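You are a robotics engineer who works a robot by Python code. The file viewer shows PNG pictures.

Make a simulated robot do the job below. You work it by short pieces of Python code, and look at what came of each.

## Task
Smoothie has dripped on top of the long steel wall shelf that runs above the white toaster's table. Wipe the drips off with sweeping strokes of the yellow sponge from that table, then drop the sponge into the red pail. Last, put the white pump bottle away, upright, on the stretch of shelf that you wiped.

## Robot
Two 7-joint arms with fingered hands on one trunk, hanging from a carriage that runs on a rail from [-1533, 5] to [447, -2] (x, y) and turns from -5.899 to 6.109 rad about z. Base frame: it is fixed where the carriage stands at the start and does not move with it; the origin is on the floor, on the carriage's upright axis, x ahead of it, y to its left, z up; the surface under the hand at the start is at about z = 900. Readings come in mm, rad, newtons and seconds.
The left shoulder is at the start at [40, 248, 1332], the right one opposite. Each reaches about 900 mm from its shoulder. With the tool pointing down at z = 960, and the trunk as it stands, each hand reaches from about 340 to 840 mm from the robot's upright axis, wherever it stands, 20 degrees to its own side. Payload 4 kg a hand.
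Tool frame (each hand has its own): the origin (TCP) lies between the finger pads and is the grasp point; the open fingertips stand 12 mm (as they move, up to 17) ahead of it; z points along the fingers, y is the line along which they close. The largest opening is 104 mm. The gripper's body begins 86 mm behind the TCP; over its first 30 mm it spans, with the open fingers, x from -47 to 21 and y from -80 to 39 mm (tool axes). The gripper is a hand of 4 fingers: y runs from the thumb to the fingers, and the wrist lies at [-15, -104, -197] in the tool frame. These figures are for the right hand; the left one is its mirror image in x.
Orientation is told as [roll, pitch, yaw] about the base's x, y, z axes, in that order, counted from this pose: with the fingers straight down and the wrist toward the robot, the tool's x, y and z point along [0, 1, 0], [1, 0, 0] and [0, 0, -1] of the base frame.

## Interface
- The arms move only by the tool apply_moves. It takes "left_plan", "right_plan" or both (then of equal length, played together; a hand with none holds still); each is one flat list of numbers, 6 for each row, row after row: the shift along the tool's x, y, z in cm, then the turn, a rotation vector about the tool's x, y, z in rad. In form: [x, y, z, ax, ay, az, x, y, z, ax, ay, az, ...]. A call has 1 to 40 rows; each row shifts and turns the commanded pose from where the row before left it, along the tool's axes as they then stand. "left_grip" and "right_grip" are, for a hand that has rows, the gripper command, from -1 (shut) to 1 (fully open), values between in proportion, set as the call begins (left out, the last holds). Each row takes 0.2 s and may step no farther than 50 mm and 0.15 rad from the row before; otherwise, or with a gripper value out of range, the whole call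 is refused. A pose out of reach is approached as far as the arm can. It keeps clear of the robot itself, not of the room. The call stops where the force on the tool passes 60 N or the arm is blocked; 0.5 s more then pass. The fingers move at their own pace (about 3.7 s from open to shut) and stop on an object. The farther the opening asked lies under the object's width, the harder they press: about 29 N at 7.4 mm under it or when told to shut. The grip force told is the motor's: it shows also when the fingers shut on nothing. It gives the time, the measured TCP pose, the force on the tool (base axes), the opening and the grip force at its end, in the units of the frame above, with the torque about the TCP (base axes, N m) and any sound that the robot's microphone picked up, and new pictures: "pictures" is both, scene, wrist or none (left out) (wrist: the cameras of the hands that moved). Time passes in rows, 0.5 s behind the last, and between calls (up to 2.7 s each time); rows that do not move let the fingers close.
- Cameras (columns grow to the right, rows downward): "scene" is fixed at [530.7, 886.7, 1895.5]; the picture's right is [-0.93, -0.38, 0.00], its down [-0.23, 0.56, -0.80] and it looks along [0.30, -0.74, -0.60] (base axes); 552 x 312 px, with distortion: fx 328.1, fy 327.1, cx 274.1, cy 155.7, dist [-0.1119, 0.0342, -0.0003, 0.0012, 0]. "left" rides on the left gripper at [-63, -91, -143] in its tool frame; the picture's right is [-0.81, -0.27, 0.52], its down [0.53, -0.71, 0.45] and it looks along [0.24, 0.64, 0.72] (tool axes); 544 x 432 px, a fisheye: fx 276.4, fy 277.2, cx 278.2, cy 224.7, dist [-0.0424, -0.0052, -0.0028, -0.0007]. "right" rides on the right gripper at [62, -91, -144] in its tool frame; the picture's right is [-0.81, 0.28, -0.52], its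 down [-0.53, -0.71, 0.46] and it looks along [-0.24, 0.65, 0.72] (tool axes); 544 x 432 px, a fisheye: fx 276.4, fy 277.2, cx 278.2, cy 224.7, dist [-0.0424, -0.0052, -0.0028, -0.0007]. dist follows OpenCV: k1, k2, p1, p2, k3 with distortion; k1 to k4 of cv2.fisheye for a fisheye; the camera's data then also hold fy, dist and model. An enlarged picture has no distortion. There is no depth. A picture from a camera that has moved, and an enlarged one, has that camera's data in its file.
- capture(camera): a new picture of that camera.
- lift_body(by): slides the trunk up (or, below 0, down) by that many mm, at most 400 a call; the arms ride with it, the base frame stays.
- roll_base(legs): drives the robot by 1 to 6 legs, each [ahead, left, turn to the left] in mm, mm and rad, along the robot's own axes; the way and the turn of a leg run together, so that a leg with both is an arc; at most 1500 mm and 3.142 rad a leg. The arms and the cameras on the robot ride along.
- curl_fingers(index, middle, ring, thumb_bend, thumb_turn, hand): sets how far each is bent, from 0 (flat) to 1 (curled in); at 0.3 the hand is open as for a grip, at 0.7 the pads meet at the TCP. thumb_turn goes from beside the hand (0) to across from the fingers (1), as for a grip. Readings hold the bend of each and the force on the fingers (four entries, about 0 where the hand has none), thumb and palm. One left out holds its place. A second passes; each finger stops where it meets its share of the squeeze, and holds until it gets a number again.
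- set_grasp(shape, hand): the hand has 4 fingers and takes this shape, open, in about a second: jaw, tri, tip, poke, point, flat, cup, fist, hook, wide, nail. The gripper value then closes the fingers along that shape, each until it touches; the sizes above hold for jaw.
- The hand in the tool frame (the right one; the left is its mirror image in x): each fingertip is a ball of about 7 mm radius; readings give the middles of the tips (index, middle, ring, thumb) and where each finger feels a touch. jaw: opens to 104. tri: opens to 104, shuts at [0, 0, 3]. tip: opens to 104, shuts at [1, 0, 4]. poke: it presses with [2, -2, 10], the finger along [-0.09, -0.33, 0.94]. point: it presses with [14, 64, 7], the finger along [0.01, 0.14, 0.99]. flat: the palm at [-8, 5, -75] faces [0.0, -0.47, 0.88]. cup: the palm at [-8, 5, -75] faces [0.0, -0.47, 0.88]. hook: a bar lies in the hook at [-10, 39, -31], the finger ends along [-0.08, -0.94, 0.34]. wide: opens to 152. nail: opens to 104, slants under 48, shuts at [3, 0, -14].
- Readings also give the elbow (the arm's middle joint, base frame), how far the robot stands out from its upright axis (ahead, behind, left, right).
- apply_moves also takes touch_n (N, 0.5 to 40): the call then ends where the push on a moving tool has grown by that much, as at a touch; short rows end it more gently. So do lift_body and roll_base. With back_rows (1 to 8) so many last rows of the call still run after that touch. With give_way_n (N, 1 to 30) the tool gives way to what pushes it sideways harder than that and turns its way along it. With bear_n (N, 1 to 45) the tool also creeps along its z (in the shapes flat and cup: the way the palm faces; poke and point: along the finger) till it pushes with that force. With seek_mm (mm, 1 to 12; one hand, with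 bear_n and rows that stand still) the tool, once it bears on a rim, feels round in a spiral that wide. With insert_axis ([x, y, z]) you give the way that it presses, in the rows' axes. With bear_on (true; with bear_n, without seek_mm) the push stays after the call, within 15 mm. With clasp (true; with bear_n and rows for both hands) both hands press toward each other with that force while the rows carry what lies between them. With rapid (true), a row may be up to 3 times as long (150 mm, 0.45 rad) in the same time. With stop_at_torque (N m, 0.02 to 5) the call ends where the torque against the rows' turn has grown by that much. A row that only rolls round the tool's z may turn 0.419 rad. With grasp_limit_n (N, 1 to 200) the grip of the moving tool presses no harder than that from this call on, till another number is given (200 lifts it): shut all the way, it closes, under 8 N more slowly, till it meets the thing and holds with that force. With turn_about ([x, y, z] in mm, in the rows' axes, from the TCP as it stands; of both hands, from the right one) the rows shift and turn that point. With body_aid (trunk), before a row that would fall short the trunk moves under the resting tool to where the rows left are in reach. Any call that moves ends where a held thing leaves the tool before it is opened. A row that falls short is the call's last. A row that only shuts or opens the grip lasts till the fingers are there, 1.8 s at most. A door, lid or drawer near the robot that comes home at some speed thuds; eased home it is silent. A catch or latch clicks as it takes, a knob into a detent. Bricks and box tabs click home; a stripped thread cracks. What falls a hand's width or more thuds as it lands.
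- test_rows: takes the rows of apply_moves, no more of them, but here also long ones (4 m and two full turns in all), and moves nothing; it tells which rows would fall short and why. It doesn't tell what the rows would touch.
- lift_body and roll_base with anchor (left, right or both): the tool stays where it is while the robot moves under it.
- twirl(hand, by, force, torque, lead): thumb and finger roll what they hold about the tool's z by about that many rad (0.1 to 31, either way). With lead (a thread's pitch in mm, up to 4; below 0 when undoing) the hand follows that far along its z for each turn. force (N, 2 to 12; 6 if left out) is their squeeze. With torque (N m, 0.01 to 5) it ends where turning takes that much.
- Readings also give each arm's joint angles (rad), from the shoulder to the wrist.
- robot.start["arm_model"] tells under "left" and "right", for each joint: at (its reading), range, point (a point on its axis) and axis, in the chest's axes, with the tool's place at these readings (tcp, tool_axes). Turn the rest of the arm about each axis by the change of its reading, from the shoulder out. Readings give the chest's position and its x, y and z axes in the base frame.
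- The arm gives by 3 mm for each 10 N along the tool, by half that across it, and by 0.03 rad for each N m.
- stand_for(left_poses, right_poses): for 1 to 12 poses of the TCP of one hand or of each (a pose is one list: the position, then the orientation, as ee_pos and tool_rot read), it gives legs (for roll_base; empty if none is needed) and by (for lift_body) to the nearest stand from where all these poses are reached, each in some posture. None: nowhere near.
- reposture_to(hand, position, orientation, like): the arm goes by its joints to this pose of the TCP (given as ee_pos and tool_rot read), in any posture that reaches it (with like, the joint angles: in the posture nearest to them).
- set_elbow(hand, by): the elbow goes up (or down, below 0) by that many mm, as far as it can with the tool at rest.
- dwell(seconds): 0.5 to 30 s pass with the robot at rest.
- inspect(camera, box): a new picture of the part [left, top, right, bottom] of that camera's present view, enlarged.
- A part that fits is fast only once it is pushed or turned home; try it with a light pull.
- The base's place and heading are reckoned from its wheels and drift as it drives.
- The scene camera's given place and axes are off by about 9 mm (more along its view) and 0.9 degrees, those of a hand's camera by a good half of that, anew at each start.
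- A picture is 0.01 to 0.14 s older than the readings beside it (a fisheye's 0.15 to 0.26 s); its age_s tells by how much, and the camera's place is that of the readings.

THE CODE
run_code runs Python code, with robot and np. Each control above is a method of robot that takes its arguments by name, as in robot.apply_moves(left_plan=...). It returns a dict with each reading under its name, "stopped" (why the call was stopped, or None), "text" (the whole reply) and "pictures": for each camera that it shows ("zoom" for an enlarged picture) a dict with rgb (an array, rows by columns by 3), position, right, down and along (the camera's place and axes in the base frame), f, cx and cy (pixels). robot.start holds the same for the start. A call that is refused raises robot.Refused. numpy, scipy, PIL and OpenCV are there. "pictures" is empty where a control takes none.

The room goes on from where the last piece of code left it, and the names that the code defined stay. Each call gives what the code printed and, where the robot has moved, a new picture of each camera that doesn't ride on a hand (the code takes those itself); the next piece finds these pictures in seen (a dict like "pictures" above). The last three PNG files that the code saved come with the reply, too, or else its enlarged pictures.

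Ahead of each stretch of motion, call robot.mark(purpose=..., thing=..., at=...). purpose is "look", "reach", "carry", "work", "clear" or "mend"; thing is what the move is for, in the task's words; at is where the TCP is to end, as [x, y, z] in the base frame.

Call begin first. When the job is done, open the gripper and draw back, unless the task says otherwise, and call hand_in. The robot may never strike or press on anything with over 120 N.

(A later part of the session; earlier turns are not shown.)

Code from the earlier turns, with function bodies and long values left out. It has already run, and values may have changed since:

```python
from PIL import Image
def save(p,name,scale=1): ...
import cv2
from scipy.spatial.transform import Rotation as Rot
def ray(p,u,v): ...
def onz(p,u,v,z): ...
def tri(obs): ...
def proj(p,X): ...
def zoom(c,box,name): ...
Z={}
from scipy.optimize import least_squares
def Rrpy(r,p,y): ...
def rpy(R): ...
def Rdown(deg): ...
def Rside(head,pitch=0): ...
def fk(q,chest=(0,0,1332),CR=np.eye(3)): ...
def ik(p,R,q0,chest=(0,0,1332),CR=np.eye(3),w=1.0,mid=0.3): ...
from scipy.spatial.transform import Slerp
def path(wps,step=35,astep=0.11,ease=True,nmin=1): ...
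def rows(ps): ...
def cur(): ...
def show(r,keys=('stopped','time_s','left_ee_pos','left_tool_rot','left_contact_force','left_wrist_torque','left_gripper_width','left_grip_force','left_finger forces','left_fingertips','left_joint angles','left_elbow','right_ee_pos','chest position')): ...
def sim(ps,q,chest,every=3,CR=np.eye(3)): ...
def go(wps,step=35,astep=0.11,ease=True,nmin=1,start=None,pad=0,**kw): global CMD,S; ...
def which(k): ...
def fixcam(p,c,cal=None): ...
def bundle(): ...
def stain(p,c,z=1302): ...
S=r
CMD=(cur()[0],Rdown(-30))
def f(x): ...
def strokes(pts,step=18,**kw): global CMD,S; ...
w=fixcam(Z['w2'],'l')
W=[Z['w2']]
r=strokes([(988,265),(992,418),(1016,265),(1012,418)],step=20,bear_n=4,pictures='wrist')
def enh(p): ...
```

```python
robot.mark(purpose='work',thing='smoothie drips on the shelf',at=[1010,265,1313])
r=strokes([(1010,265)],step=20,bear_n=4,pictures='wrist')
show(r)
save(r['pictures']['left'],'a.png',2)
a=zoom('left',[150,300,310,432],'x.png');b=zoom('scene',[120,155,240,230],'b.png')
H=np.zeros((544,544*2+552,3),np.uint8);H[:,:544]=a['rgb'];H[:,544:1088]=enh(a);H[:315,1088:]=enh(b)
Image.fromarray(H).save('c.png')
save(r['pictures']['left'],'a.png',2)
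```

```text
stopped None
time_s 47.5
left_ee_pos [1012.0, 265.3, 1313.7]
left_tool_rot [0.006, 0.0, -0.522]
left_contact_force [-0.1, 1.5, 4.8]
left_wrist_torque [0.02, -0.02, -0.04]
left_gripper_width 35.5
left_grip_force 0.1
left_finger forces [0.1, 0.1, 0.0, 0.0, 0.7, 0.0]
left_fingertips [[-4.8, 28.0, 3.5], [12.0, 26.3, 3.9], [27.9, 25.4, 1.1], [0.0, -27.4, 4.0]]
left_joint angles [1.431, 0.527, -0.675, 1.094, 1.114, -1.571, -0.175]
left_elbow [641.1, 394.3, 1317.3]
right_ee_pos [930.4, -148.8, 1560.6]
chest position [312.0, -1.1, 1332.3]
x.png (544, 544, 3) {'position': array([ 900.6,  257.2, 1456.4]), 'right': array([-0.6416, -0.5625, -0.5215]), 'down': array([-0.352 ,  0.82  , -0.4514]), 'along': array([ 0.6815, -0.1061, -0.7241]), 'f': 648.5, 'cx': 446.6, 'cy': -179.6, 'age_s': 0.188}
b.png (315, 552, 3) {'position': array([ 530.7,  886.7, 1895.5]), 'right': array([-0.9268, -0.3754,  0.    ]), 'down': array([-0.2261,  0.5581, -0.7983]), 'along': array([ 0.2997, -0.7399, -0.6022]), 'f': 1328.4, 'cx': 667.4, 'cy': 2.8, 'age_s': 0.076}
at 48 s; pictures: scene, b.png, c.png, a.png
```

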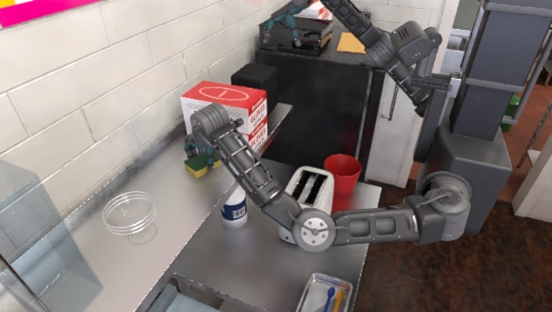

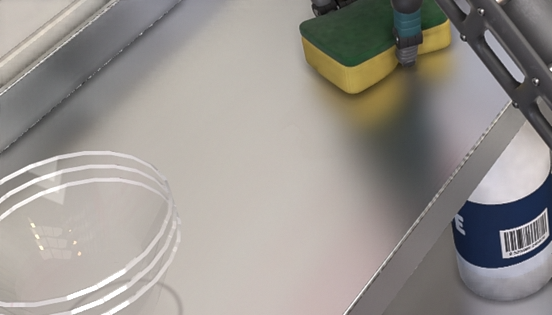

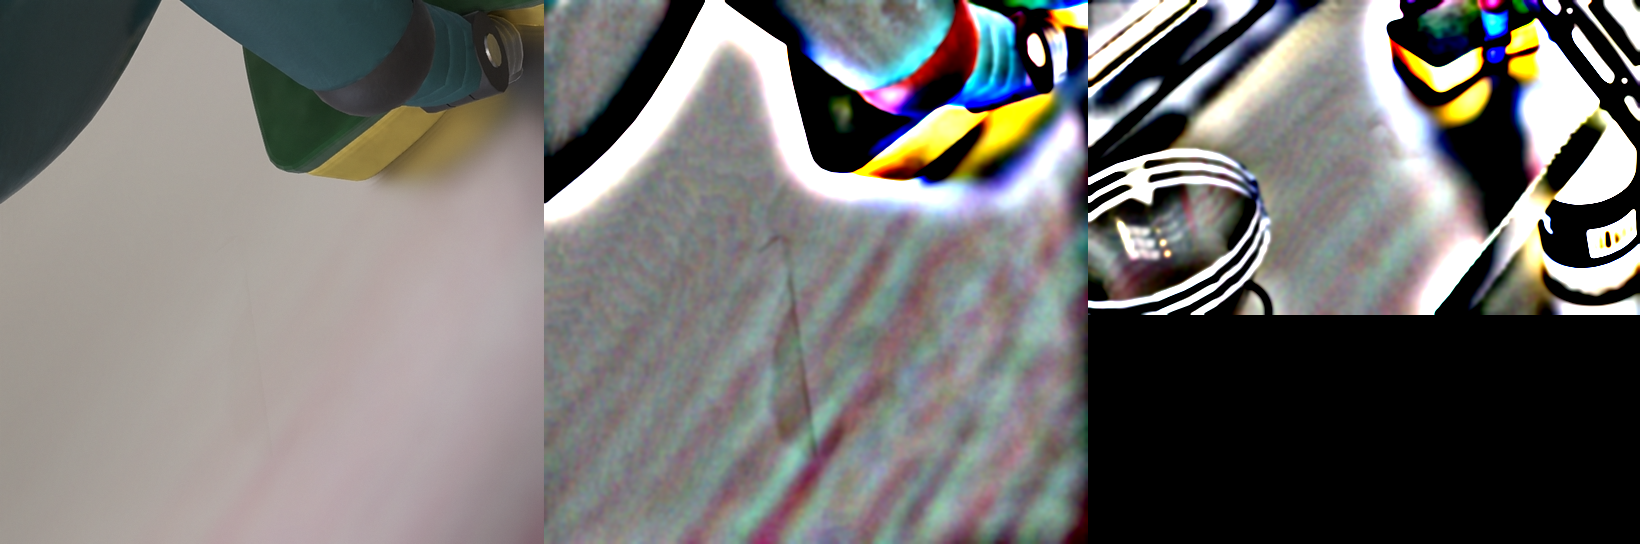

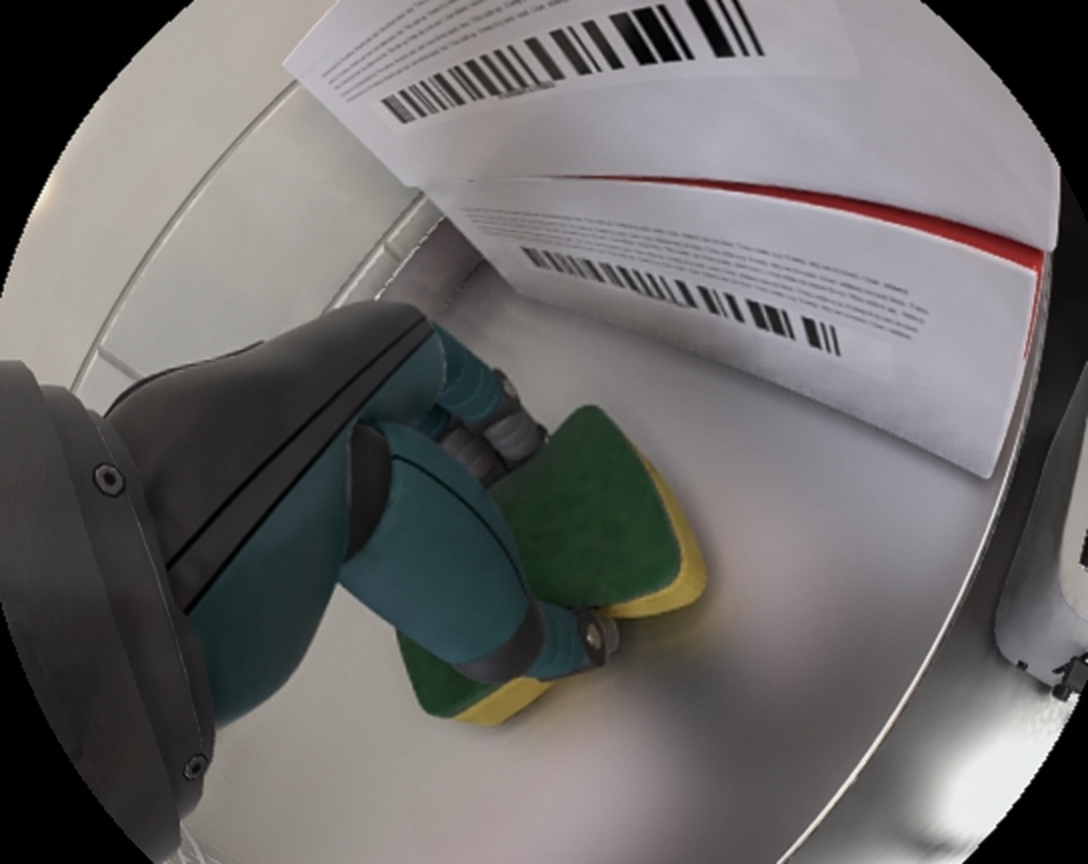

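```python
aa=fixcam(a,'l');print([onz(aa,*q,1300).round() for q in [(240,238),(272,450),(232,390)]])
im=np.asarray(a['rgb']).astype(float)
print(im[380:400,205:290].mean(0)[::4].round(1))
q=np.array(S['left_joint angles']);C=S['chest position']
wp=[((1000,272,1352),Rdown(-30)),((815,255,1352),Rdown(-36)),((735,60,1290),Rdown(-55)),((685,-200,1170),Rdown(-72)),((678,-245,1062),Rdown(-75))]
pp=path([CMD]+[(np.array(p,float),R) for p,R in wp],38)
q=sim(pp,q,C)
print(robot.test_rows(left_plan=rows(pp))['text'])
```

```text
[array([1025.,  365., 1300.]), array([ 983.,  382., 1300.]), array([1001.,  386., 1300.])]
[[173.7 165.6 159.7]
 [173.8 166.4 160.8]
 [174.4 167.  161.2]
 [174.2 167.3 161.5]
 [174.7 167.8 161.6]
 [174.4 167.3 162. ]
 [173.4 166.2 160.6]
 [174.  165.9 159.5]
 [174.2 165.  159.8]
 [174.5 164.6 159.4]
 [175.  164.6 159.4]
 [174.6 164.  159.4]
 [174.6 163.6 158.8]
 [174.8 163.  158.3]
 [173.8 161.8 156.9]
 [176.6 164.2 160.8]
 [176.8 164.5 160.9]
 [177.  165.2 161.8]
 [176.6 165.4 161.5]
 [176.4 165.2 161.4]
 [177.6 165.8 162.4]
 [177.8 166.6 162.4]]
0 [1012.  265. 1314.] [ 1.43  0.53 -0.67  1.1   1.11 -1.57 -0.17] 0.0 el [ 642.  395. 1316.] wr [ 928.  329. 1511.]
3 [ 978.  271. 1352.] [ 1.45  0.58 -0.64  1.2   1.16 -1.67 -0.13] 0.0 el [ 634.  411. 1324.] wr [ 896.  338. 1549.]
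6 [ 848.  261. 1352.] [ 1.26  0.82 -0.51  1.76  1.36 -1.78  0.11] 0.0 el [ 581.  474. 1287.] wr [ 771.  333. 1549.]
9 [ 782.  216. 1342.] [ 1.2   0.86 -0.47  1.99  1.49 -1.78  0.21] 0.0 el [ 569.  484. 1277.] wr [ 714.  297. 1539.]
12 [ 745.   97. 1303.] [ 1.21  0.68 -0.65  2.12  1.42 -1.7   0.34] 0.0 el [ 609.  436. 1263.] wr [ 692.  189. 1501.]
15 [ 718.  -11. 1266.] [ 1.25  0.46 -0.86  2.12  1.29 -1.62  0.42] 0.0 el [ 644.  370. 1255.] wr [ 678.   86. 1463.]
18 [ 698. -122. 1224.] [ 1.27  0.21 -1.06  1.98  1.15 -1.51  0.44] 0.0 el [ 665.  288. 1251.] wr [ 669.  -20. 1421.]
21 [ 685. -203. 1166.] [ 1.24  0.04 -1.21  1.8   1.06 -1.36  0.37] 0.0 el [ 663.  230. 1236.] wr [ 667.  -99. 1364.]
24 [ 678. -242. 1074.] [ 1.13 -0.03 -1.36  1.67  0.95 -1.19  0.31] 0.0 el [ 647.  207. 1199.] wr [ 665. -137. 1271.]
25 [ 678. -245. 1062.] [ 1.11 -0.03 -1.38  1.65  0.94 -1.17  0.3 ] 0.0 el [ 645.  206. 1194.] wr [ 666. -140. 1259.]
every row is in reach
left fingertips at the last pose, as now bent (base frame): [[678.0, -272.0, 1055.0], [694.0, -267.0, 1055.0], [709.0, -262.0, 1058.0], [668.0, -218.0, 1055.0]]
at 48 s; pictures: scene
```

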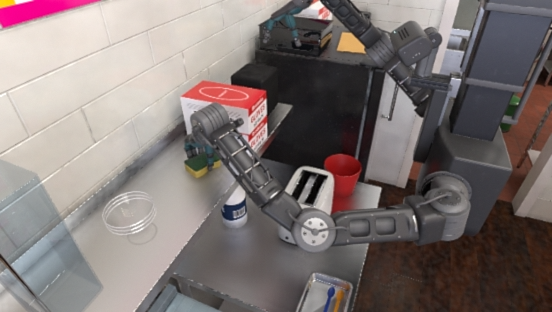

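```python
robot.mark(purpose='work',thing='smoothie drips on the shelf',at=[1002,275,1313])
r=strokes([(996,427),(1002,275)],step=20,bear_n=4,pictures='wrist')
show(r,('stopped','left_ee_pos','left_contact_force','left_finger forces'))
a=zoom('left',[150,300,310,432],'x.png');b=zoom('scene',[120,155,240,230],'b.png')
H=np.zeros((544,544*2+552,3),np.uint8);H[:,:544]=a['rgb'];H[:,544:1088]=enh(a);H[:315,1088:]=enh(b)
Image.fromarray(H).save('c.png')
save(r['pictures']['left'],'a.png',2)
```

```text
stopped None
left_ee_pos [1001.9, 276.0, 1311.6]
left_contact_force [0.4, 1.8, 3.4]
left_finger forces [0.1, 0.1, 0.1, 0.0, 0.8, 0.1]
x.png (544, 544, 3) {'position': array([ 890.8,  267. , 1455.7]), 'right': array([-0.6414, -0.5625, -0.5219]), 'down': array([-0.3514,  0.82  , -0.452 ]), 'along': array([ 0.6821, -0.1065, -0.7234]), 'f': 648.5, 'cx': 446.6, 'cy': -179.6, 'age_s': 0.205}
b.png (315, 552, 3) {'position': array([ 530.7,  886.7, 1895.5]), 'right': array([-0.9268, -0.3754,  0.    ]), 'down': array([-0.2261,  0.5581, -0.7983]), 'along': array([ 0.2997, -0.7399, -0.6022]), 'f': 1328.4, 'cx': 667.4, 'cy': 2.8, 'age_s': 0.06}
at 52 s; pictures: scene, b.png, c.png, a.png
```

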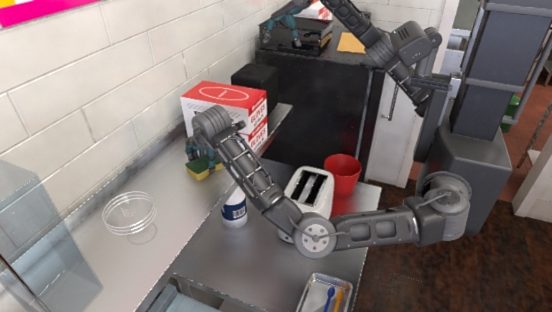

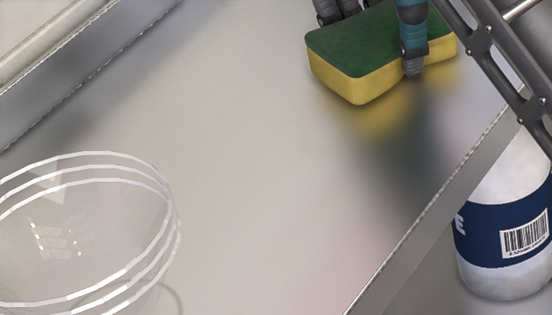

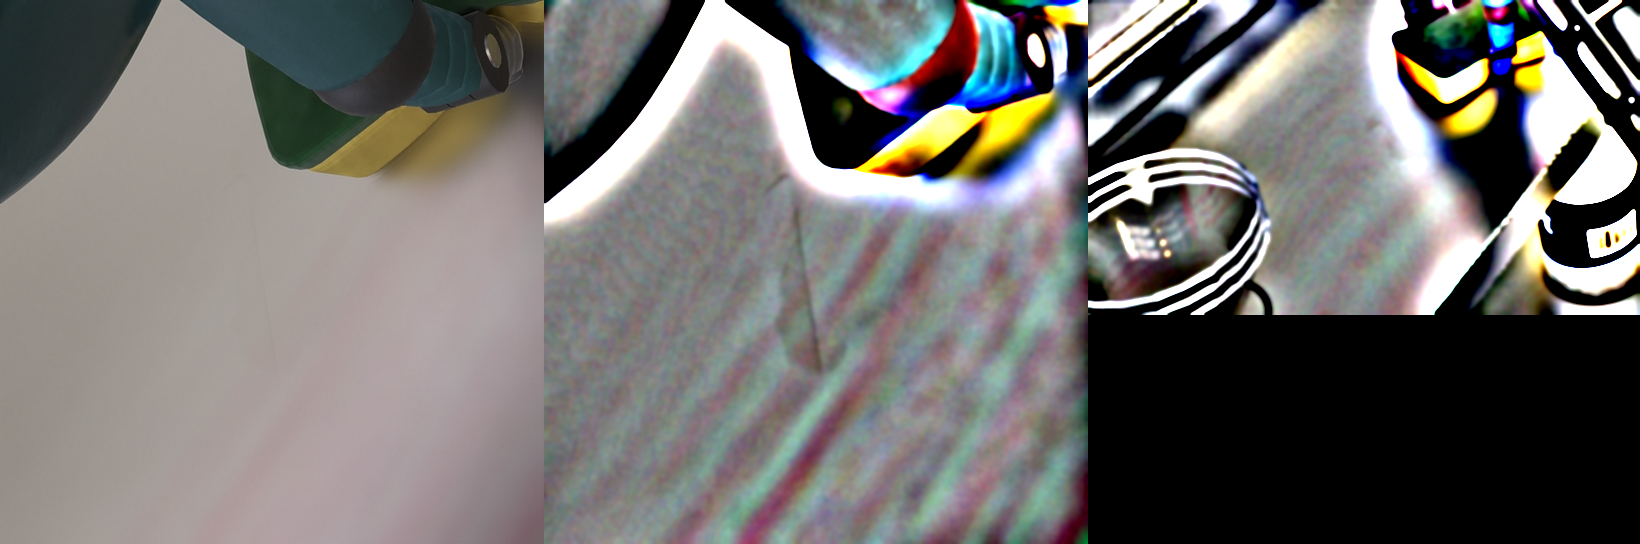

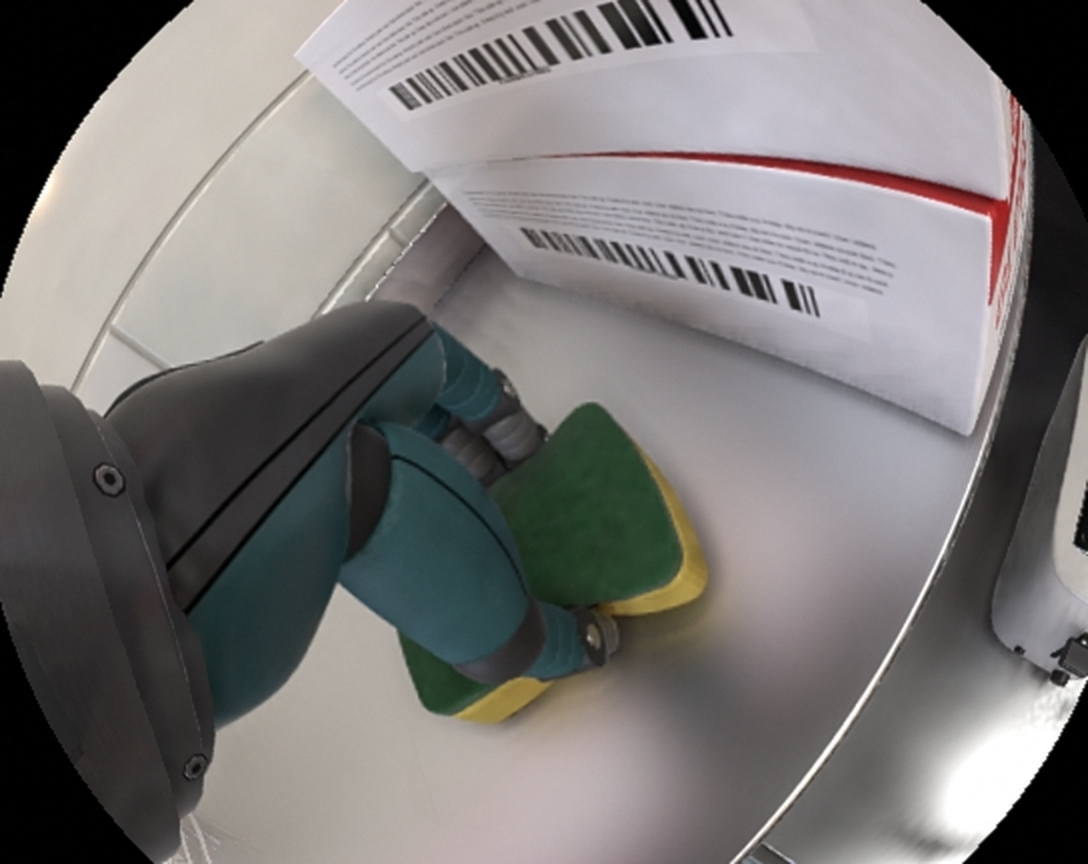

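```python
robot.mark(purpose='carry',thing='yellow sponge',at=[672,-246,1048])
wp=[((992,276,1350),Rdown(-30)),((815,255,1352),Rdown(-36)),((735,60,1290),Rdown(-55)),((682,-205,1165),Rdown(-72)),((672,-246,1048),Rdown(-75))]
r=go(wp,step=38,pictures='wrist')
show(r)
save(r['pictures']['left'],'a.png',2)
Z['p3']=zoom('scene',[295,130,395,205],'b.png')
Z['clean']=zoom('scene',[110,120,280,240],'c.png')
```

```text
stopped None
time_s 57.6
left_ee_pos [667.4, -246.0, 1050.2]
left_tool_rot [-0.009, -0.001, -1.309]
left_contact_force [0.4, -0.3, -0.2]
left_wrist_torque [0.02, 0.01, 0.01]
left_gripper_width 35.7
left_grip_force 0.3
left_finger forces [0.1, 0.1, 0.0, 0.1, 0.0, 0.1]
left_fingertips [[-5.1, 29.1, 4.7], [11.5, 27.1, 5.0], [27.9, 25.4, 1.1], [-1.0, -27.9, 3.8]]
left_joint angles [1.115, -0.033, -1.422, 1.66, 0.93, -1.14, 0.33]
left_elbow [641.5, 204.2, 1192.7]
right_ee_pos [930.2, -149.0, 1560.4]
chest position [311.7, -1.4, 1332.6]
b.png (315, 552, 3) {'position': array([ 530.7,  886.7, 1895.5]), 'right': array([-0.9268, -0.3754,  0.    ]), 'down': array([-0.2261,  0.5581, -0.7983]), 'along': array([ 0.2997, -0.7399, -0.6022]), 'f': 1348.4, 'cx': -19.7, 'cy': 107.6, 'age_s': 0.09}
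c.png (315, 552, 3) {'position': array([ 530.7,  886.7, 1895.5]), 'right': array([-0.9268, -0.3754,  0.    ]), 'down': array([-0.2261,  0.5581, -0.7983]), 'along': array([ 0.2997, -0.7399, -0.6022]), 'f': 828.5, 'cx': 483.4, 'cy': 93.0, 'age_s': 0.09}
at 58 s; pictures: scene, a.png, b.png, c.png
```

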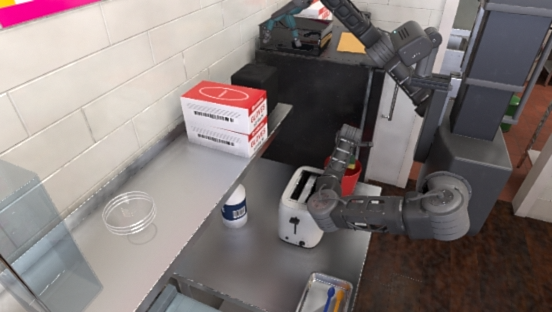

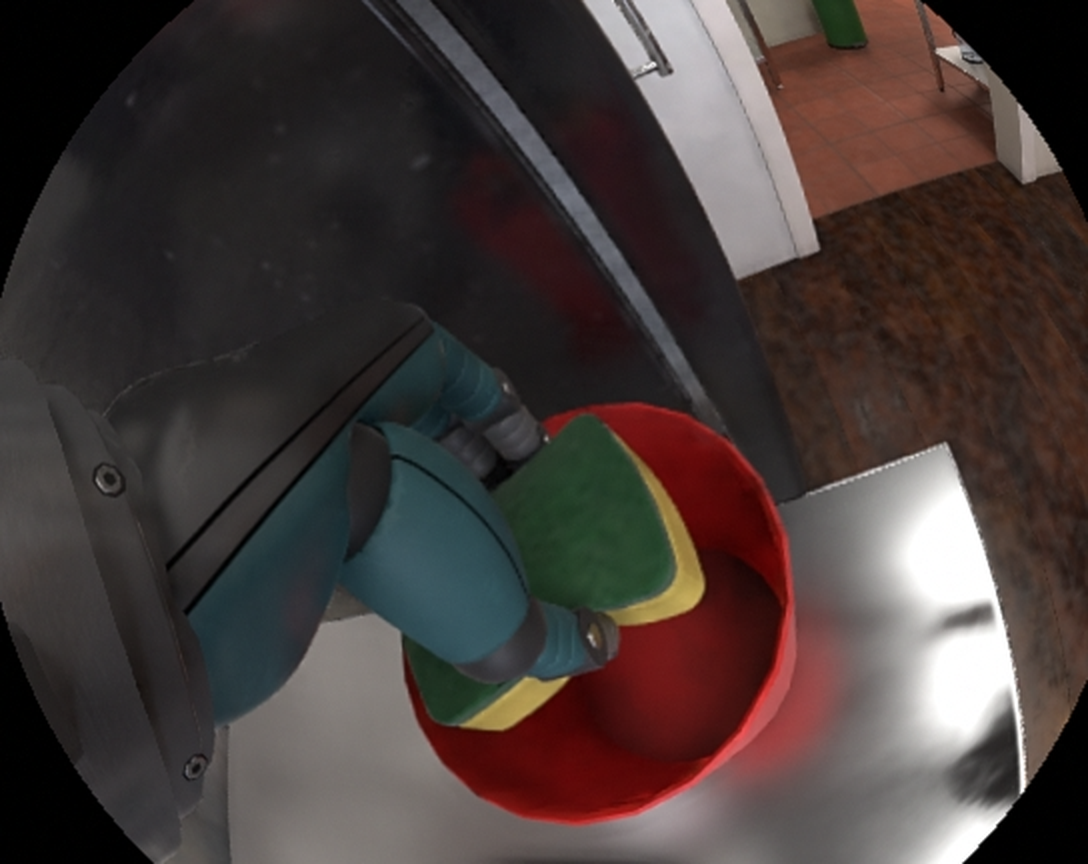

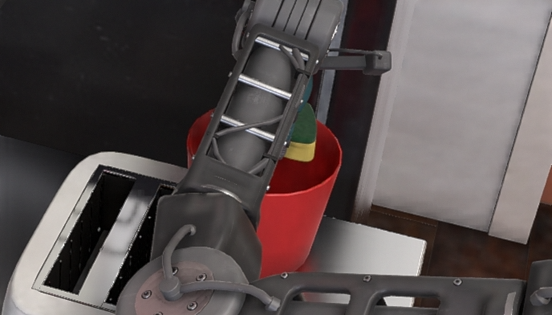

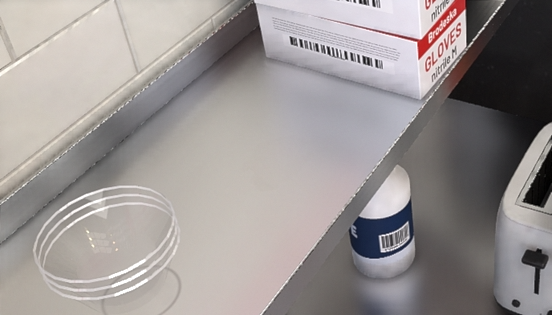

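```python
L3=fixcam(r['pictures']['left'],'l')
pts=np.array([onz(L3,u/2,v/2,1027) for u,v in [(560,414),(640,403),(730,445),(786,540),(785,660),(700,778),(570,824),(460,778),(405,680)]])
o=least_squares(lambda x:np.linalg.norm(pts[:,:2]-x[:2],axis=1)-x[2],[675,-245,80]);print(o.x,o.fun.round(1))
print([np.linalg.norm(onz(L3,u/2,v/2,1060)[:2]-o.x[:2]).round() for u,v in [(588,414),(672,585),(440,722)]])
zoom('right',[20,40,110,130],'a.png');zoom('right',[100,180,280,340],'b.png');None
```

```text
[ 679.68482585 -241.2216215    80.46866896] [ 0.2  0.4 -0.8 -0.5  1.  -0.   0.3 -0.8  0.3]
[np.float64(57.0), np.float64(53.0), np.float64(53.0)]
a.png (544, 544, 3) {'position': array([ 838.4,  -87.6, 1703. ]), 'right': array([ 0.2763, -0.8101,  0.5172]), 'down': array([-0.711 , -0.5343, -0.4571]), 'along': array([ 0.6466, -0.2415, -0.7236]), 'f': 316.3, 'cx': 678.1, 'cy': 678.1, 'age_s': 0.186}
b.png (544, 544, 3) {'position': array([ 838.4,  -87.6, 1703. ]), 'right': array([ 0.2763, -0.8101,  0.5172]), 'down': array([-0.711 , -0.5343, -0.4571]), 'along': array([ 0.6466, -0.2415, -0.7236]), 'f': 636.0, 'cx': 539.4, 'cy': 159.9, 'age_s': 0.186}
at 58 s; pictures: a.png, b.png
```

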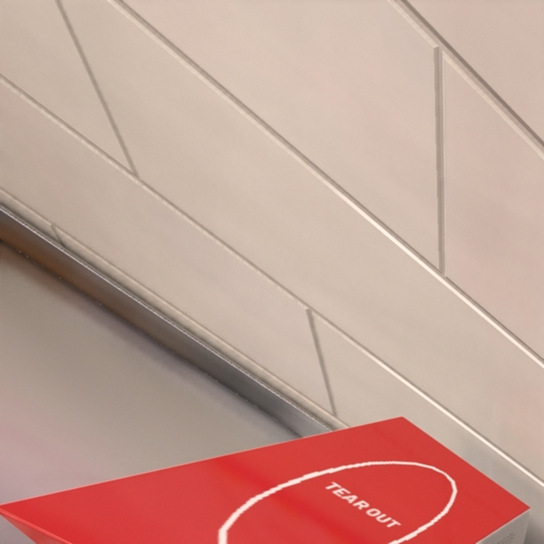

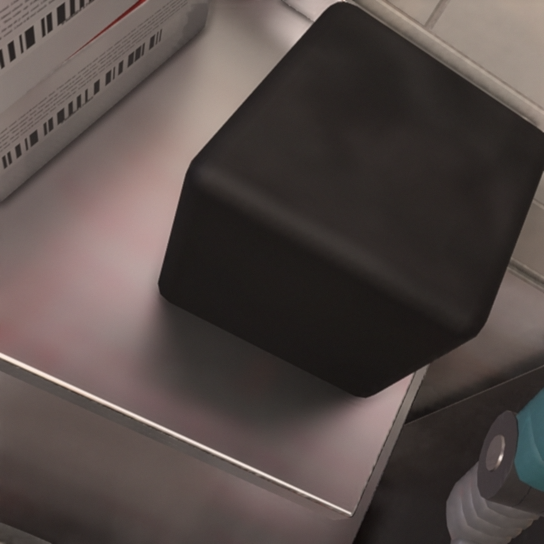

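```python
robot.mark(purpose='clear',thing='yellow sponge',at=[668,-246,1050])
try:
    r=robot.set_grasp(shape='wide',hand='left');S=r
except robot.Refused as e:
    print('refused',e)
    r=robot.apply_moves(left_plan=[0.]*6,left_grip=1);S=r
print(r['text'])
save(robot.capture(camera='left')['pictures']['left'],'a.png',2)
```

```text
time_s: 58.5
left_ee_pos: [667.0, -245.8, 1050.4]
left_tool_rot: [-0.009, -0.003, -1.309]
left_contact_force: [-0.1, 0.4, 0.2]
left_wrist_torque: [0.01, 0.0, -0.02]
left_gripper_width: 146.8
left_grip_force: 0.1
left_shape: wide
left_bend: [0.17, 0.19, 0.17, 0.0, 1.0]
left_finger forces: [0.0, 0.1, 0.0, 0.1, 0.0, 0.0]
left_fingertips: [[-6.7, 79.1, -12.4], [11.0, 78.7, -9.6], [26.4, 77.5, -13.3], [0.3, -82.1, -12.8]]
left_joint angles: [1.115, -0.033, -1.422, 1.662, 0.929, -1.14, 0.332]
left_elbow: [643.8, 207.6, 1193.4]
right_ee_pos: [930.1, -149.0, 1560.4]
right_tool_rot: [-0.001, 0.0, 0.005]
right_contact_force: [0.4, -0.6, 0.3]
right_wrist_torque: [-0.01, 0.03, 0.0]
right_gripper_width: 103.7
right_grip_force: 0.0
right_shape: jaw
right_bend: [0.3, 0.3, 0.3, 0.3, 0.97]
right_finger forces: [0.1, 0.0, 0.0, 0.1, 0.1, 0.1]
right_fingertips: [[5.6, 57.8, 2.8], [-10.7, 58.7, 4.2], [-28.8, 59.0, -0.4], [0.4, -59.3, 2.5]]
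right_joint angles: [2.189, 0.297, -1.304, 0.845, -1.765, 1.745, -2.615]
right_elbow: [609.6, -316.1, 1521.8]
trunk travel left (down, up): [-454.0, 309.0]
robot x, y, heading: [311.9, -2.4, -0.001]
stands out: [694.0, 94.0, 306.0, 392.0]
chest position: [311.6, -1.4, 1332.6]
chest axes: [[1.0, 0.0042, 0.0], [-0.0042, 1.0, 0.0], [0.0, 0.0, 1.0]]
at 58 s; pictures: scene, a.png
```

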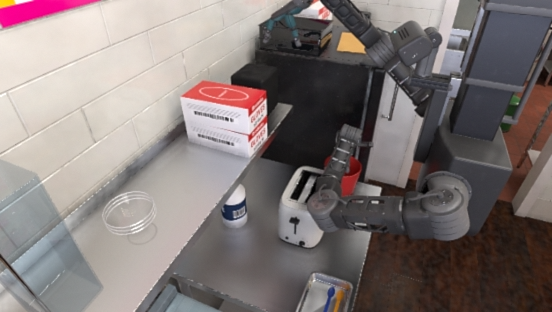

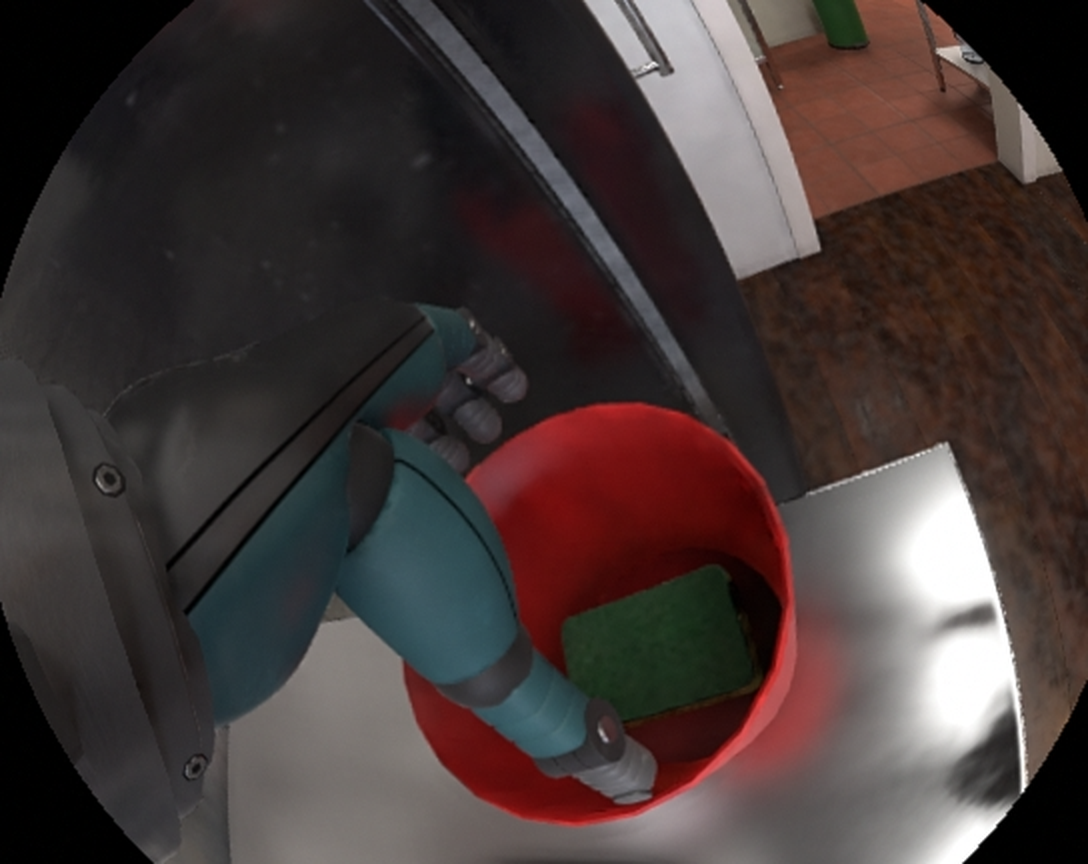

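```python
BOX={'toaster':((677,-112,895),(837,147,1092)),'lever':((735,140,920),(785,182,1068)),'shelf':((890,-195,1266),(1180,1500,1302)),'gloves':((900,50,1300),(1145,190,1472)),
'table':((495,-315,800),(1180,435,898)),'tray':((520,248,890),(668,448,925)),'wall':((1178,-1000,0),(1300,2000,2500)),'pail':((598,-323,895),(760,-160,1029)),'bowl':((970,482,1300),(1105,610,1372))}
def dbox(p,b): return np.linalg.norm(np.maximum(0,np.maximum(np.array(b[0])-p,p-np.array(b[1]))),axis=-1)
HS=np.array([[-7,80,-12,12],[30,80,-12,12],[-10,75,-45,16],[32,75,-45,16],[-8,35,-80,20],[30,35,-80,20],[0,-82,-13,12],[0,-62,-50,16],[10,-35,-105,38],[15,-70,-155,40],[15,-104,-197,55],[-63,-91,-143,22]],float)
def clear(ps,q,chest,extra=None,every=3):
    best={}
    for i,(p,R) in enumerate(ps):
        q,e=ik(p,R,q,np.array(chest,float));J=fk(q,np.array(chest,float))[2]
        H=HS if extra is None else np.vstack([HS,extra])
        pts=p+H[:,:3]@R.T;rad=H[:,3]
        t=np.linspace(0,1,8)[:,None];pts=np.vstack([pts,J[3]*(1-t)+J[5]*t]);rad=np.r_[rad,70,60,[48]*6]
        for n,b in BOX.items():
            d=dbox(pts,b)-rad;j=d.argmin()
            if n not in best or d[j]<best[n][0]: best[n]=(round(float(d[j])),i,int(j))
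        if i%every==0 or i==len(ps)-1: print(i,p.round(),q.round(2),round(e,1),'el',J[3].round(),'wr',J[5].round())
    print(best);return q
CMD=(np.array([670.,-246,1049]),Rdown(-75))
B=np.array([1028,114,1025.]);Rg=Rside(-72,0);G=B+15*Rg[:,2]
wp=[((680,-200,1165),Rdown(-75)),((775,90,1180),Rside(-72,62)),((875,250,1105),Rside(-72,27)),(G-150*Rg[:,2],Rg)]
pp=path([CMD]+[(np.array(p,float),R) for p,R in wp],38)
q=clear(pp,np.array(S['left_joint angles']),C)
p2=path([pp[-1],(G,Rg)],25);q=clear(p2,q,C)
print(len(pp),robot.test_rows(left_plan=rows(pp+p2[1:]))['text'])
```

```text
0 [ 670. -246. 1049.] [ 1.12 -0.03 -1.42  1.66  0.92 -1.14  0.33] 0.0 el [ 645.  208. 1194.] wr [ 658. -141. 1246.]
3 [ 675. -220. 1135.] [ 1.23  0.02 -1.29  1.77  1.06 -1.28  0.34] 0.0 el [ 661.  223. 1231.] wr [ 663. -115. 1333.]
6 [ 686. -175. 1169.] [ 1.24  0.15 -1.22  1.92  1.04 -1.34  0.51] 0.0 el [ 663.  267. 1235.] wr [ 661.  -63. 1361.]
9 [ 699. -126. 1174.] [ 1.17  0.3  -1.17  2.09  0.91 -1.39  0.82] 0.0 el [ 650.  317. 1221.] wr [ 648.   -9. 1357.]
12 [ 715.  -73. 1177.] [ 1.11  0.45 -1.11  2.23  0.8  -1.46  1.1 ] 0.0 el [ 631.  363. 1208.] wr [ 637.   41. 1353.]
15 [ 734.  -16. 1179.] [ 1.03  0.59 -1.03  2.33  0.73 -1.53  1.34] 0.0 el [ 605.  405. 1200.] wr [ 632.   86. 1349.]
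18 [ 757.   46. 1180.] [ 0.96  0.72 -0.93  2.39  0.7  -1.58  1.56] 0.0 el [ 575.  444. 1198.] wr [ 635.  130. 1347.]
21 [ 787.  120. 1176.] [ 0.78  0.98 -0.76  2.41  0.73 -1.37  1.68] 0.0 el [ 508.  505. 1208.] wr [ 650.  206. 1330.]
24 [ 841.  226. 1133.] [ 0.46  1.38 -0.67  2.19  0.88 -0.48  1.65] 0.0 el [ 409.  562. 1272.] wr [ 690.  352. 1239.]
27 [ 906.  250. 1082.] [ 0.88  1.27 -1.32  1.8   0.98  0.09  1.66] 0.0 el [ 454.  548. 1258.] wr [ 747.  400. 1131.]
30 [ 978.  244. 1031.] [ 0.9   0.93 -1.44  1.28  0.84  0.52  1.94] 0.0 el [ 526.  489. 1200.] wr [ 817.  400. 1022.]
31 [ 986.  242. 1025.] [ 0.9   0.88 -1.44  1.2   0.83  0.57  1.97] 0.0 el [ 534.  478. 1191.] wr [ 826.  398. 1010.]
{'toaster': (39, 2, 6), 'lever': (55, 26, 6), 'shelf': (44, 21, 2), 'gloves': (78, 21, 2), 'table': (57, 31, 10), 'tray': (108, 31, 17), 'wall': (107, 31, 0), 'pail': (20, 0, 1), 'bowl': (214, 25, 4)}
0 [ 986.  242. 1025.] [ 0.89  0.88 -1.43  1.2   0.82  0.57  1.98] 0.0 el [ 534.  478. 1191.] wr [ 826.  398. 1010.]
3 [1002.  195. 1025.] [ 0.87  0.78 -1.37  1.19  0.83  0.49  1.91] 0.0 el [ 548.  455. 1175.] wr [ 841.  350. 1010.]
6 [1025.  124. 1025.] [ 0.86  0.62 -1.29  1.11  0.84  0.4   1.82] 0.0 el [ 571.  411. 1154.] wr [ 865.  279. 1010.]
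8 [1033.  100. 1025.] [ 0.86  0.55 -1.27  1.08  0.83  0.37  1.8 ] 0.0 el [ 579.  393. 1149.] wr [ 872.  255. 1010.]
{'toaster': (59, 8, 10), 'lever': (55, 8, 18), 'shelf': (156, 4, 11), 'gloves': (191, 8, 11), 'table': (57, 0, 10), 'tray': (108, 1, 17), 'wall': (61, 8, 0), 'pail': (300, 8, 6), 'bowl': (253, 0, 11)}
32 every row is in reach
left fingertips at the last pose, as now bent (base frame): [[1103.0, 134.0, 1028.0], [1103.0, 132.0, 1011.0], [1101.0, 135.0, 995.0], [949.0, 86.0, 1023.0]]
at 58 s; pictures: scene
```

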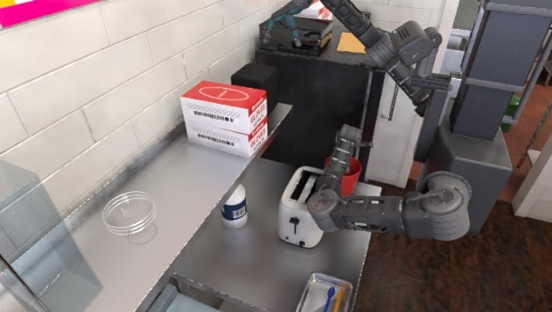

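```python
sl=Slerp([0,1],Rot.from_matrix(np.array([CMD[1],Rg])))
wp=[((682,-200,1170),sl(0.08).as_matrix()),((775,70,1185),sl(0.48).as_matrix()),((880,235,1115),sl(0.8).as_matrix()),(G-150*Rg[:,2],Rg)]
pp=path([CMD]+[(np.array(p,float),R) for p,R in wp],38)
q=clear(pp,np.array(S['left_joint angles']),C)
p2=path([pp[-1],(G,Rg)],25);q=clear(p2,q,C)
print(len(pp),robot.test_rows(left_plan=rows(pp+p2[1:]))['text'])
print(min((np.linalg.norm((p+HS[:,:3]@R.T)[:,:2]-B[:2],axis=1)-HS[:,3]-49).min() for p,R in pp))
```

```text
0 [ 670. -246. 1049.] [ 1.12 -0.03 -1.42  1.66  0.92 -1.14  0.33] 0.0 el [ 645.  208. 1194.] wr [ 658. -141. 1246.]
3 [ 675. -225. 1136.] [ 1.19  0.03 -1.28  1.79  1.02 -1.24  0.4 ] 0.0 el [ 657.  229. 1220.] wr [ 663. -107. 1326.]
6 [ 692. -166. 1175.] [ 1.12  0.25 -1.14  1.98  1.07 -1.19  0.51] 0.0 el [ 647.  301. 1205.] wr [ 679.  -21. 1345.]
9 [ 725.  -59. 1182.] [ 0.92  0.63 -0.94  2.16  1.2  -0.99  0.52] 0.0 el [ 582.  419. 1178.] wr [ 701.  117. 1318.]
12 [ 767.   52. 1185.] [ 0.66  0.96 -0.69  2.16  1.55 -0.73  0.35] 0.0 el [ 495.  501. 1186.] wr [ 722.  249. 1282.]
15 [ 810.  148. 1171.] [ 0.32  1.06 -0.4   2.02  1.96 -0.61  0.07] 0.0 el [ 433.  524. 1180.] wr [ 737.  351. 1230.]
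18 [ 860.  226. 1130.] [ 0.15  0.91 -0.21  1.78  2.16 -0.65 -0.08] 0.0 el [ 412.  500. 1135.] wr [ 755.  422. 1155.]
21 [ 928.  240. 1076.] [ 0.23  0.68 -0.24  1.51  2.2  -0.59 -0.09] 0.0 el [ 438.  447. 1089.] wr [ 789.  416. 1073.]
24 [ 986.  242. 1025.] [ 0.34  0.48 -0.23  1.2   2.22 -0.6  -0.16] 0.0 el [ 478.  390. 1068.] wr [ 826.  398. 1010.]
{'toaster': (44, 2, 6), 'lever': (60, 20, 6), 'shelf': (24, 14, 2), 'gloves': (57, 14, 2), 'table': (57, 24, 10), 'tray': (62, 24, 16), 'wall': (107, 24, 0), 'pail': (20, 0, 1), 'bowl': (208, 17, 10)}
0 [ 986.  242. 1025.] [ 0.34  0.47 -0.22  1.2   2.22 -0.6  -0.16] 0.0 el [ 478.  389. 1067.] wr [ 826.  398. 1010.]
3 [1002.  195. 1025.] [ 0.39  0.4  -0.27  1.19  2.16 -0.53 -0.15] 0.0 el [ 493.  366. 1063.] wr [ 841.  350. 1010.]
6 [1025.  124. 1025.] [ 0.46  0.27 -0.33  1.12  2.1  -0.45 -0.16] 0.0 el [ 519.  325. 1063.] wr [ 865.  279. 1010.]
8 [1033.  100. 1025.] [ 0.49  0.22 -0.34  1.08  2.08 -0.43 -0.18] 0.0 el [ 528.  308. 1065.] wr [ 872.  255. 1010.]
{'toaster': (59, 8, 10), 'lever': (40, 8, 17), 'shelf': (156, 4, 11), 'gloves': (191, 8, 11), 'table': (57, 0, 10), 'tray': (62, 2, 16), 'wall': (61, 8, 0), 'pail': (300, 8, 6), 'bowl': (253, 0, 11)}
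25 every row is in reach
left fingertips at the last pose, as now bent (base frame): [[1103.0, 133.0, 1029.0], [1103.0, 131.0, 1012.0], [1101.0, 134.0, 996.0], [949.0, 85.0, 1024.0]]
76.07761319245361
at 58 s; pictures: scene
```

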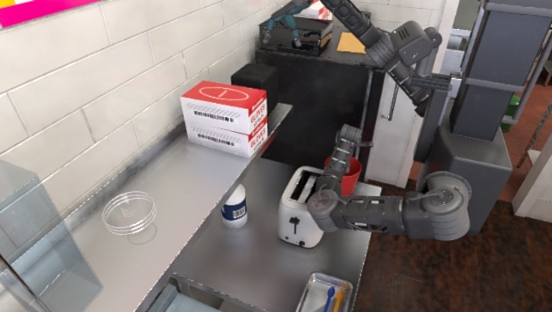

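```python
wp=[((682,-200,1168),sl(0.08).as_matrix()),((752,70,1172),sl(0.48).as_matrix()),((860,240,1105),sl(0.8).as_matrix()),(G-150*Rg[:,2],Rg)]
pp=path([CMD]+[(np.array(p,float),R) for p,R in wp],38)
q=clear(pp,np.array(S['left_joint angles']),C,every=6)
p2=path([pp[-1],(G,Rg)],25);q=clear(p2,q,C,every=8)
def hold(b,h,c=15): R=Rside(h,0);return (np.array(b,float)+c*R[:,2],R)
EX=np.array([[-150,0,-15,45],[-60,0,-15,45],[0,0,-15,50],[78,0,-15,50]]+[[128,49*np.cos(t),-15+49*np.sin(t),0] for t in np.arange(8)*np.pi/4])
cw=[hold((1026,120,1050),-72),hold((930,265,1065),-66),hold((800,325,1150),-60),hold((790,340,1400),-52),hold((850,343,1462),-48),hold((1005,345,1452),-40)]
p3=path([(G,Rg)]+cw,30);q=clear(p3,q,C,EX)
allp=pp[::2]+[p2[-1]]+p3[2::2]
print(len(p3),len(allp),robot.test_rows(left_plan=rows(allp))['text'])
```

```text
0 [ 670. -246. 1049.] [ 1.12 -0.03 -1.42  1.66  0.92 -1.14  0.33] 0.0 el [ 645.  208. 1194.] wr [ 658. -141. 1246.]
6 [ 690. -164. 1169.] [ 1.11  0.26 -1.15  1.99  1.06 -1.18  0.51] 0.0 el [ 645.  305. 1201.] wr [ 677.  -18. 1339.]
12 [ 746.   54. 1172.] [ 0.61  1.03 -0.71  2.23  1.54 -0.66  0.36] 0.0 el [ 478.  514. 1194.] wr [ 700.  251. 1269.]
18 [ 840.  233. 1118.] [ 0.04  0.95 -0.16  1.82  2.24 -0.63 -0.15] 0.0 el [ 390.  507. 1140.] wr [ 734.  429. 1142.]
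24 [ 986.  242. 1025.] [ 0.35  0.49 -0.25  1.2   2.26 -0.58 -0.18] 0.0 el [ 478.  394. 1070.] wr [ 826.  398. 1010.]
{'toaster': (44, 14, 6), 'lever': (54, 20, 6), 'shelf': (48, 15, 2), 'gloves': (82, 14, 2), 'table': (57, 24, 10), 'tray': (63, 24, 16), 'wall': (107, 24, 0), 'pail': (20, 0, 1), 'bowl': (225, 19, 4)}
0 [ 986.  242. 1025.] [ 0.35  0.49 -0.25  1.2   2.25 -0.59 -0.17] 0.0 el [ 478.  393. 1069.] wr [ 826.  398. 1010.]
8 [1031.  106. 1025.] [ 0.49  0.25 -0.36  1.09  2.11 -0.43 -0.19] 0.0 el [ 526.  315. 1065.] wr [ 870.  261. 1010.]
9 [1033.  100. 1025.] [ 0.49  0.23 -0.36  1.08  2.11 -0.43 -0.19] 0.0 el [ 528.  311. 1066.] wr [ 872.  255. 1010.]
{'toaster': (59, 9, 10), 'lever': (41, 9, 17), 'shelf': (156, 5, 11), 'gloves': (191, 9, 11), 'table': (57, 0, 10), 'tray': (63, 3, 16), 'wall': (61, 9, 0), 'pail': (300, 9, 6), 'bowl': (253, 0, 11)}
0 [1033.  100. 1025.] [ 0.49  0.23 -0.35  1.08  2.1  -0.43 -0.19] 0.0 el [ 528.  310. 1065.] wr [ 872.  255. 1010.]
3 [1022.  124. 1055.] [ 0.46  0.35 -0.41  1.24  2.05 -0.35 -0.01] 0.0 el [ 514.  347. 1068.] wr [ 859.  276. 1040.]
6 [ 971.  211. 1060.] [ 0.25  0.53 -0.28  1.47  2.09 -0.35  0.06] 0.0 el [ 451.  404. 1064.] wr [ 800.  354. 1045.]
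9 [ 906.  270. 1075.] [-0.02  0.66 -0.1   1.72  2.12 -0.32  0.11] 0.0 el [ 376.  443. 1073.] wr [ 727.  403. 1060.]
12 [ 823.  304. 1124.] [-0.42  0.78  0.19  2.05  2.13 -0.22  0.23] 0.0 el [ 288.  479. 1112.] wr [ 637.  428. 1109.]
15 [ 805.  317. 1190.] [-0.67  1.01  0.41  2.23  2.17 -0.02  0.43] 0.0 el [ 274.  529. 1189.] wr [ 612.  430. 1175.]
18 [ 801.  323. 1285.] [-1.15  1.21  1.01  2.36  2.84  0.15  0.08] 0.0 el [ 277.  560. 1281.] wr [ 603.  426. 1270.]
21 [ 799.  327. 1380.] [-1.15  1.25  1.17  2.37  2.86  0.2   0.17] 42.9 el [ 287.  564. 1290.] wr [ 610.  424. 1319.]
24 [ 841.  331. 1456.] [-1.15  1.43  1.28  2.23  2.86  0.26  0.27] 72.7 el [ 340.  573. 1317.] wr [ 657.  426. 1364.]
27 [ 920.  334. 1461.] [ 0.01  2.26 -0.03  2.06  2.86  0.4   0.94] 0.0 el [ 381.  498. 1539.] wr [ 707.  398. 1446.]
30 [1006.  335. 1454.] [-0.34  2.44  0.14  1.8   2.86  0.46  1.1 ] 0.0 el [ 464.  454. 1558.] wr [ 788.  384. 1439.]
31 [1016.  335. 1452.] [-0.37  2.46  0.16  1.76  2.86  0.46  1.13] 0.0 el [ 474.  448. 1559.] wr [ 798.  382. 1437.]
{'toaster': (58, 6, 6), 'lever': (41, 0, 29), 'shelf': (-10, 10, 12), 'gloves': (46, 5, 12), 'table': (-1, 0, 15), 'tray': (69, 0, 27), 'wall': (61, 0, 0), 'pail': (300, 0, 6), 'bowl': (61, 31, 3)}
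32 29 every row is in reach
left fingertips at the last pose, as now bent (base frame): [[1049.0, 404.0, 1456.0], [1051.0, 402.0, 1439.0], [1048.0, 404.0, 1423.0], [944.0, 282.0, 1451.0]]
at 58 s; pictures: scene
```

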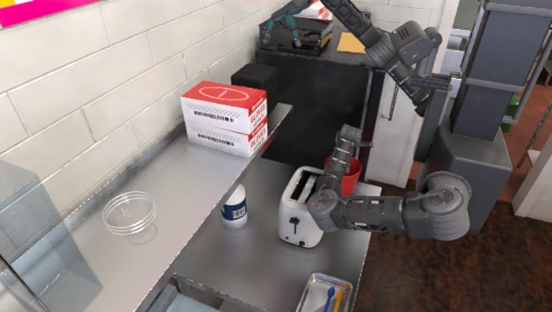

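```python
robot.mark(purpose='reach',thing='white pump bottle',at=[float(x) for x in G])
r=go(wp,step=38,pictures='wrist')
show(r);print(CMD[0],rpy(CMD[1]))
L4=r['pictures']['left'];save(L4,'a.png',2)
uv=proj(L4,[[1028,114,900],[1028,114,1190]]);print(uv)
Z['b3s']=zoom('scene',[170,170,340,290],'b.png')
```

```text
stopped None
time_s 63.8
left_ee_pos [984.4, 240.4, 1021.3]
left_tool_rot [-1.574, 0.003, 0.309]
left_contact_force [0.5, 0.9, -0.8]
left_wrist_torque [0.0, 0.0, -0.04]
left_gripper_width 151.4
left_grip_force 0.0
left_finger forces [0.0, 0.0, 0.0, 0.1, 0.0, 0.0]
left_fingertips [[-6.5, 81.5, -13.3], [10.9, 83.1, -13.4], [27.1, 84.1, -16.8], [-0.2, -83.1, -15.0]]
left_joint angles [0.363, 0.524, -0.323, 1.196, 2.365, -0.56, -0.229]
left_elbow [480.2, 403.3, 1073.7]
right_ee_pos [930.1, -148.9, 1560.5]
chest position [311.7, -1.3, 1331.9]
[ 986.28270576  242.3926297  1025.        ] [-1.57079633  0.          0.31415927]
[[250.93794669 354.1320776 ]
 [469.80181899 228.40741598]]
b.png (315, 552, 3) {'position': array([ 530.7,  886.7, 1895.5]), 'right': array([-0.9268, -0.3754,  0.    ]), 'down': array([-0.2261,  0.5581, -0.7983]), 'along': array([ 0.2997, -0.7399, -0.6022]), 'f': 828.5, 'cx': 326.5, 'cy': -36.4, 'age_s': 0.067}
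at 64 s; pictures: scene, a.png, b.png
```

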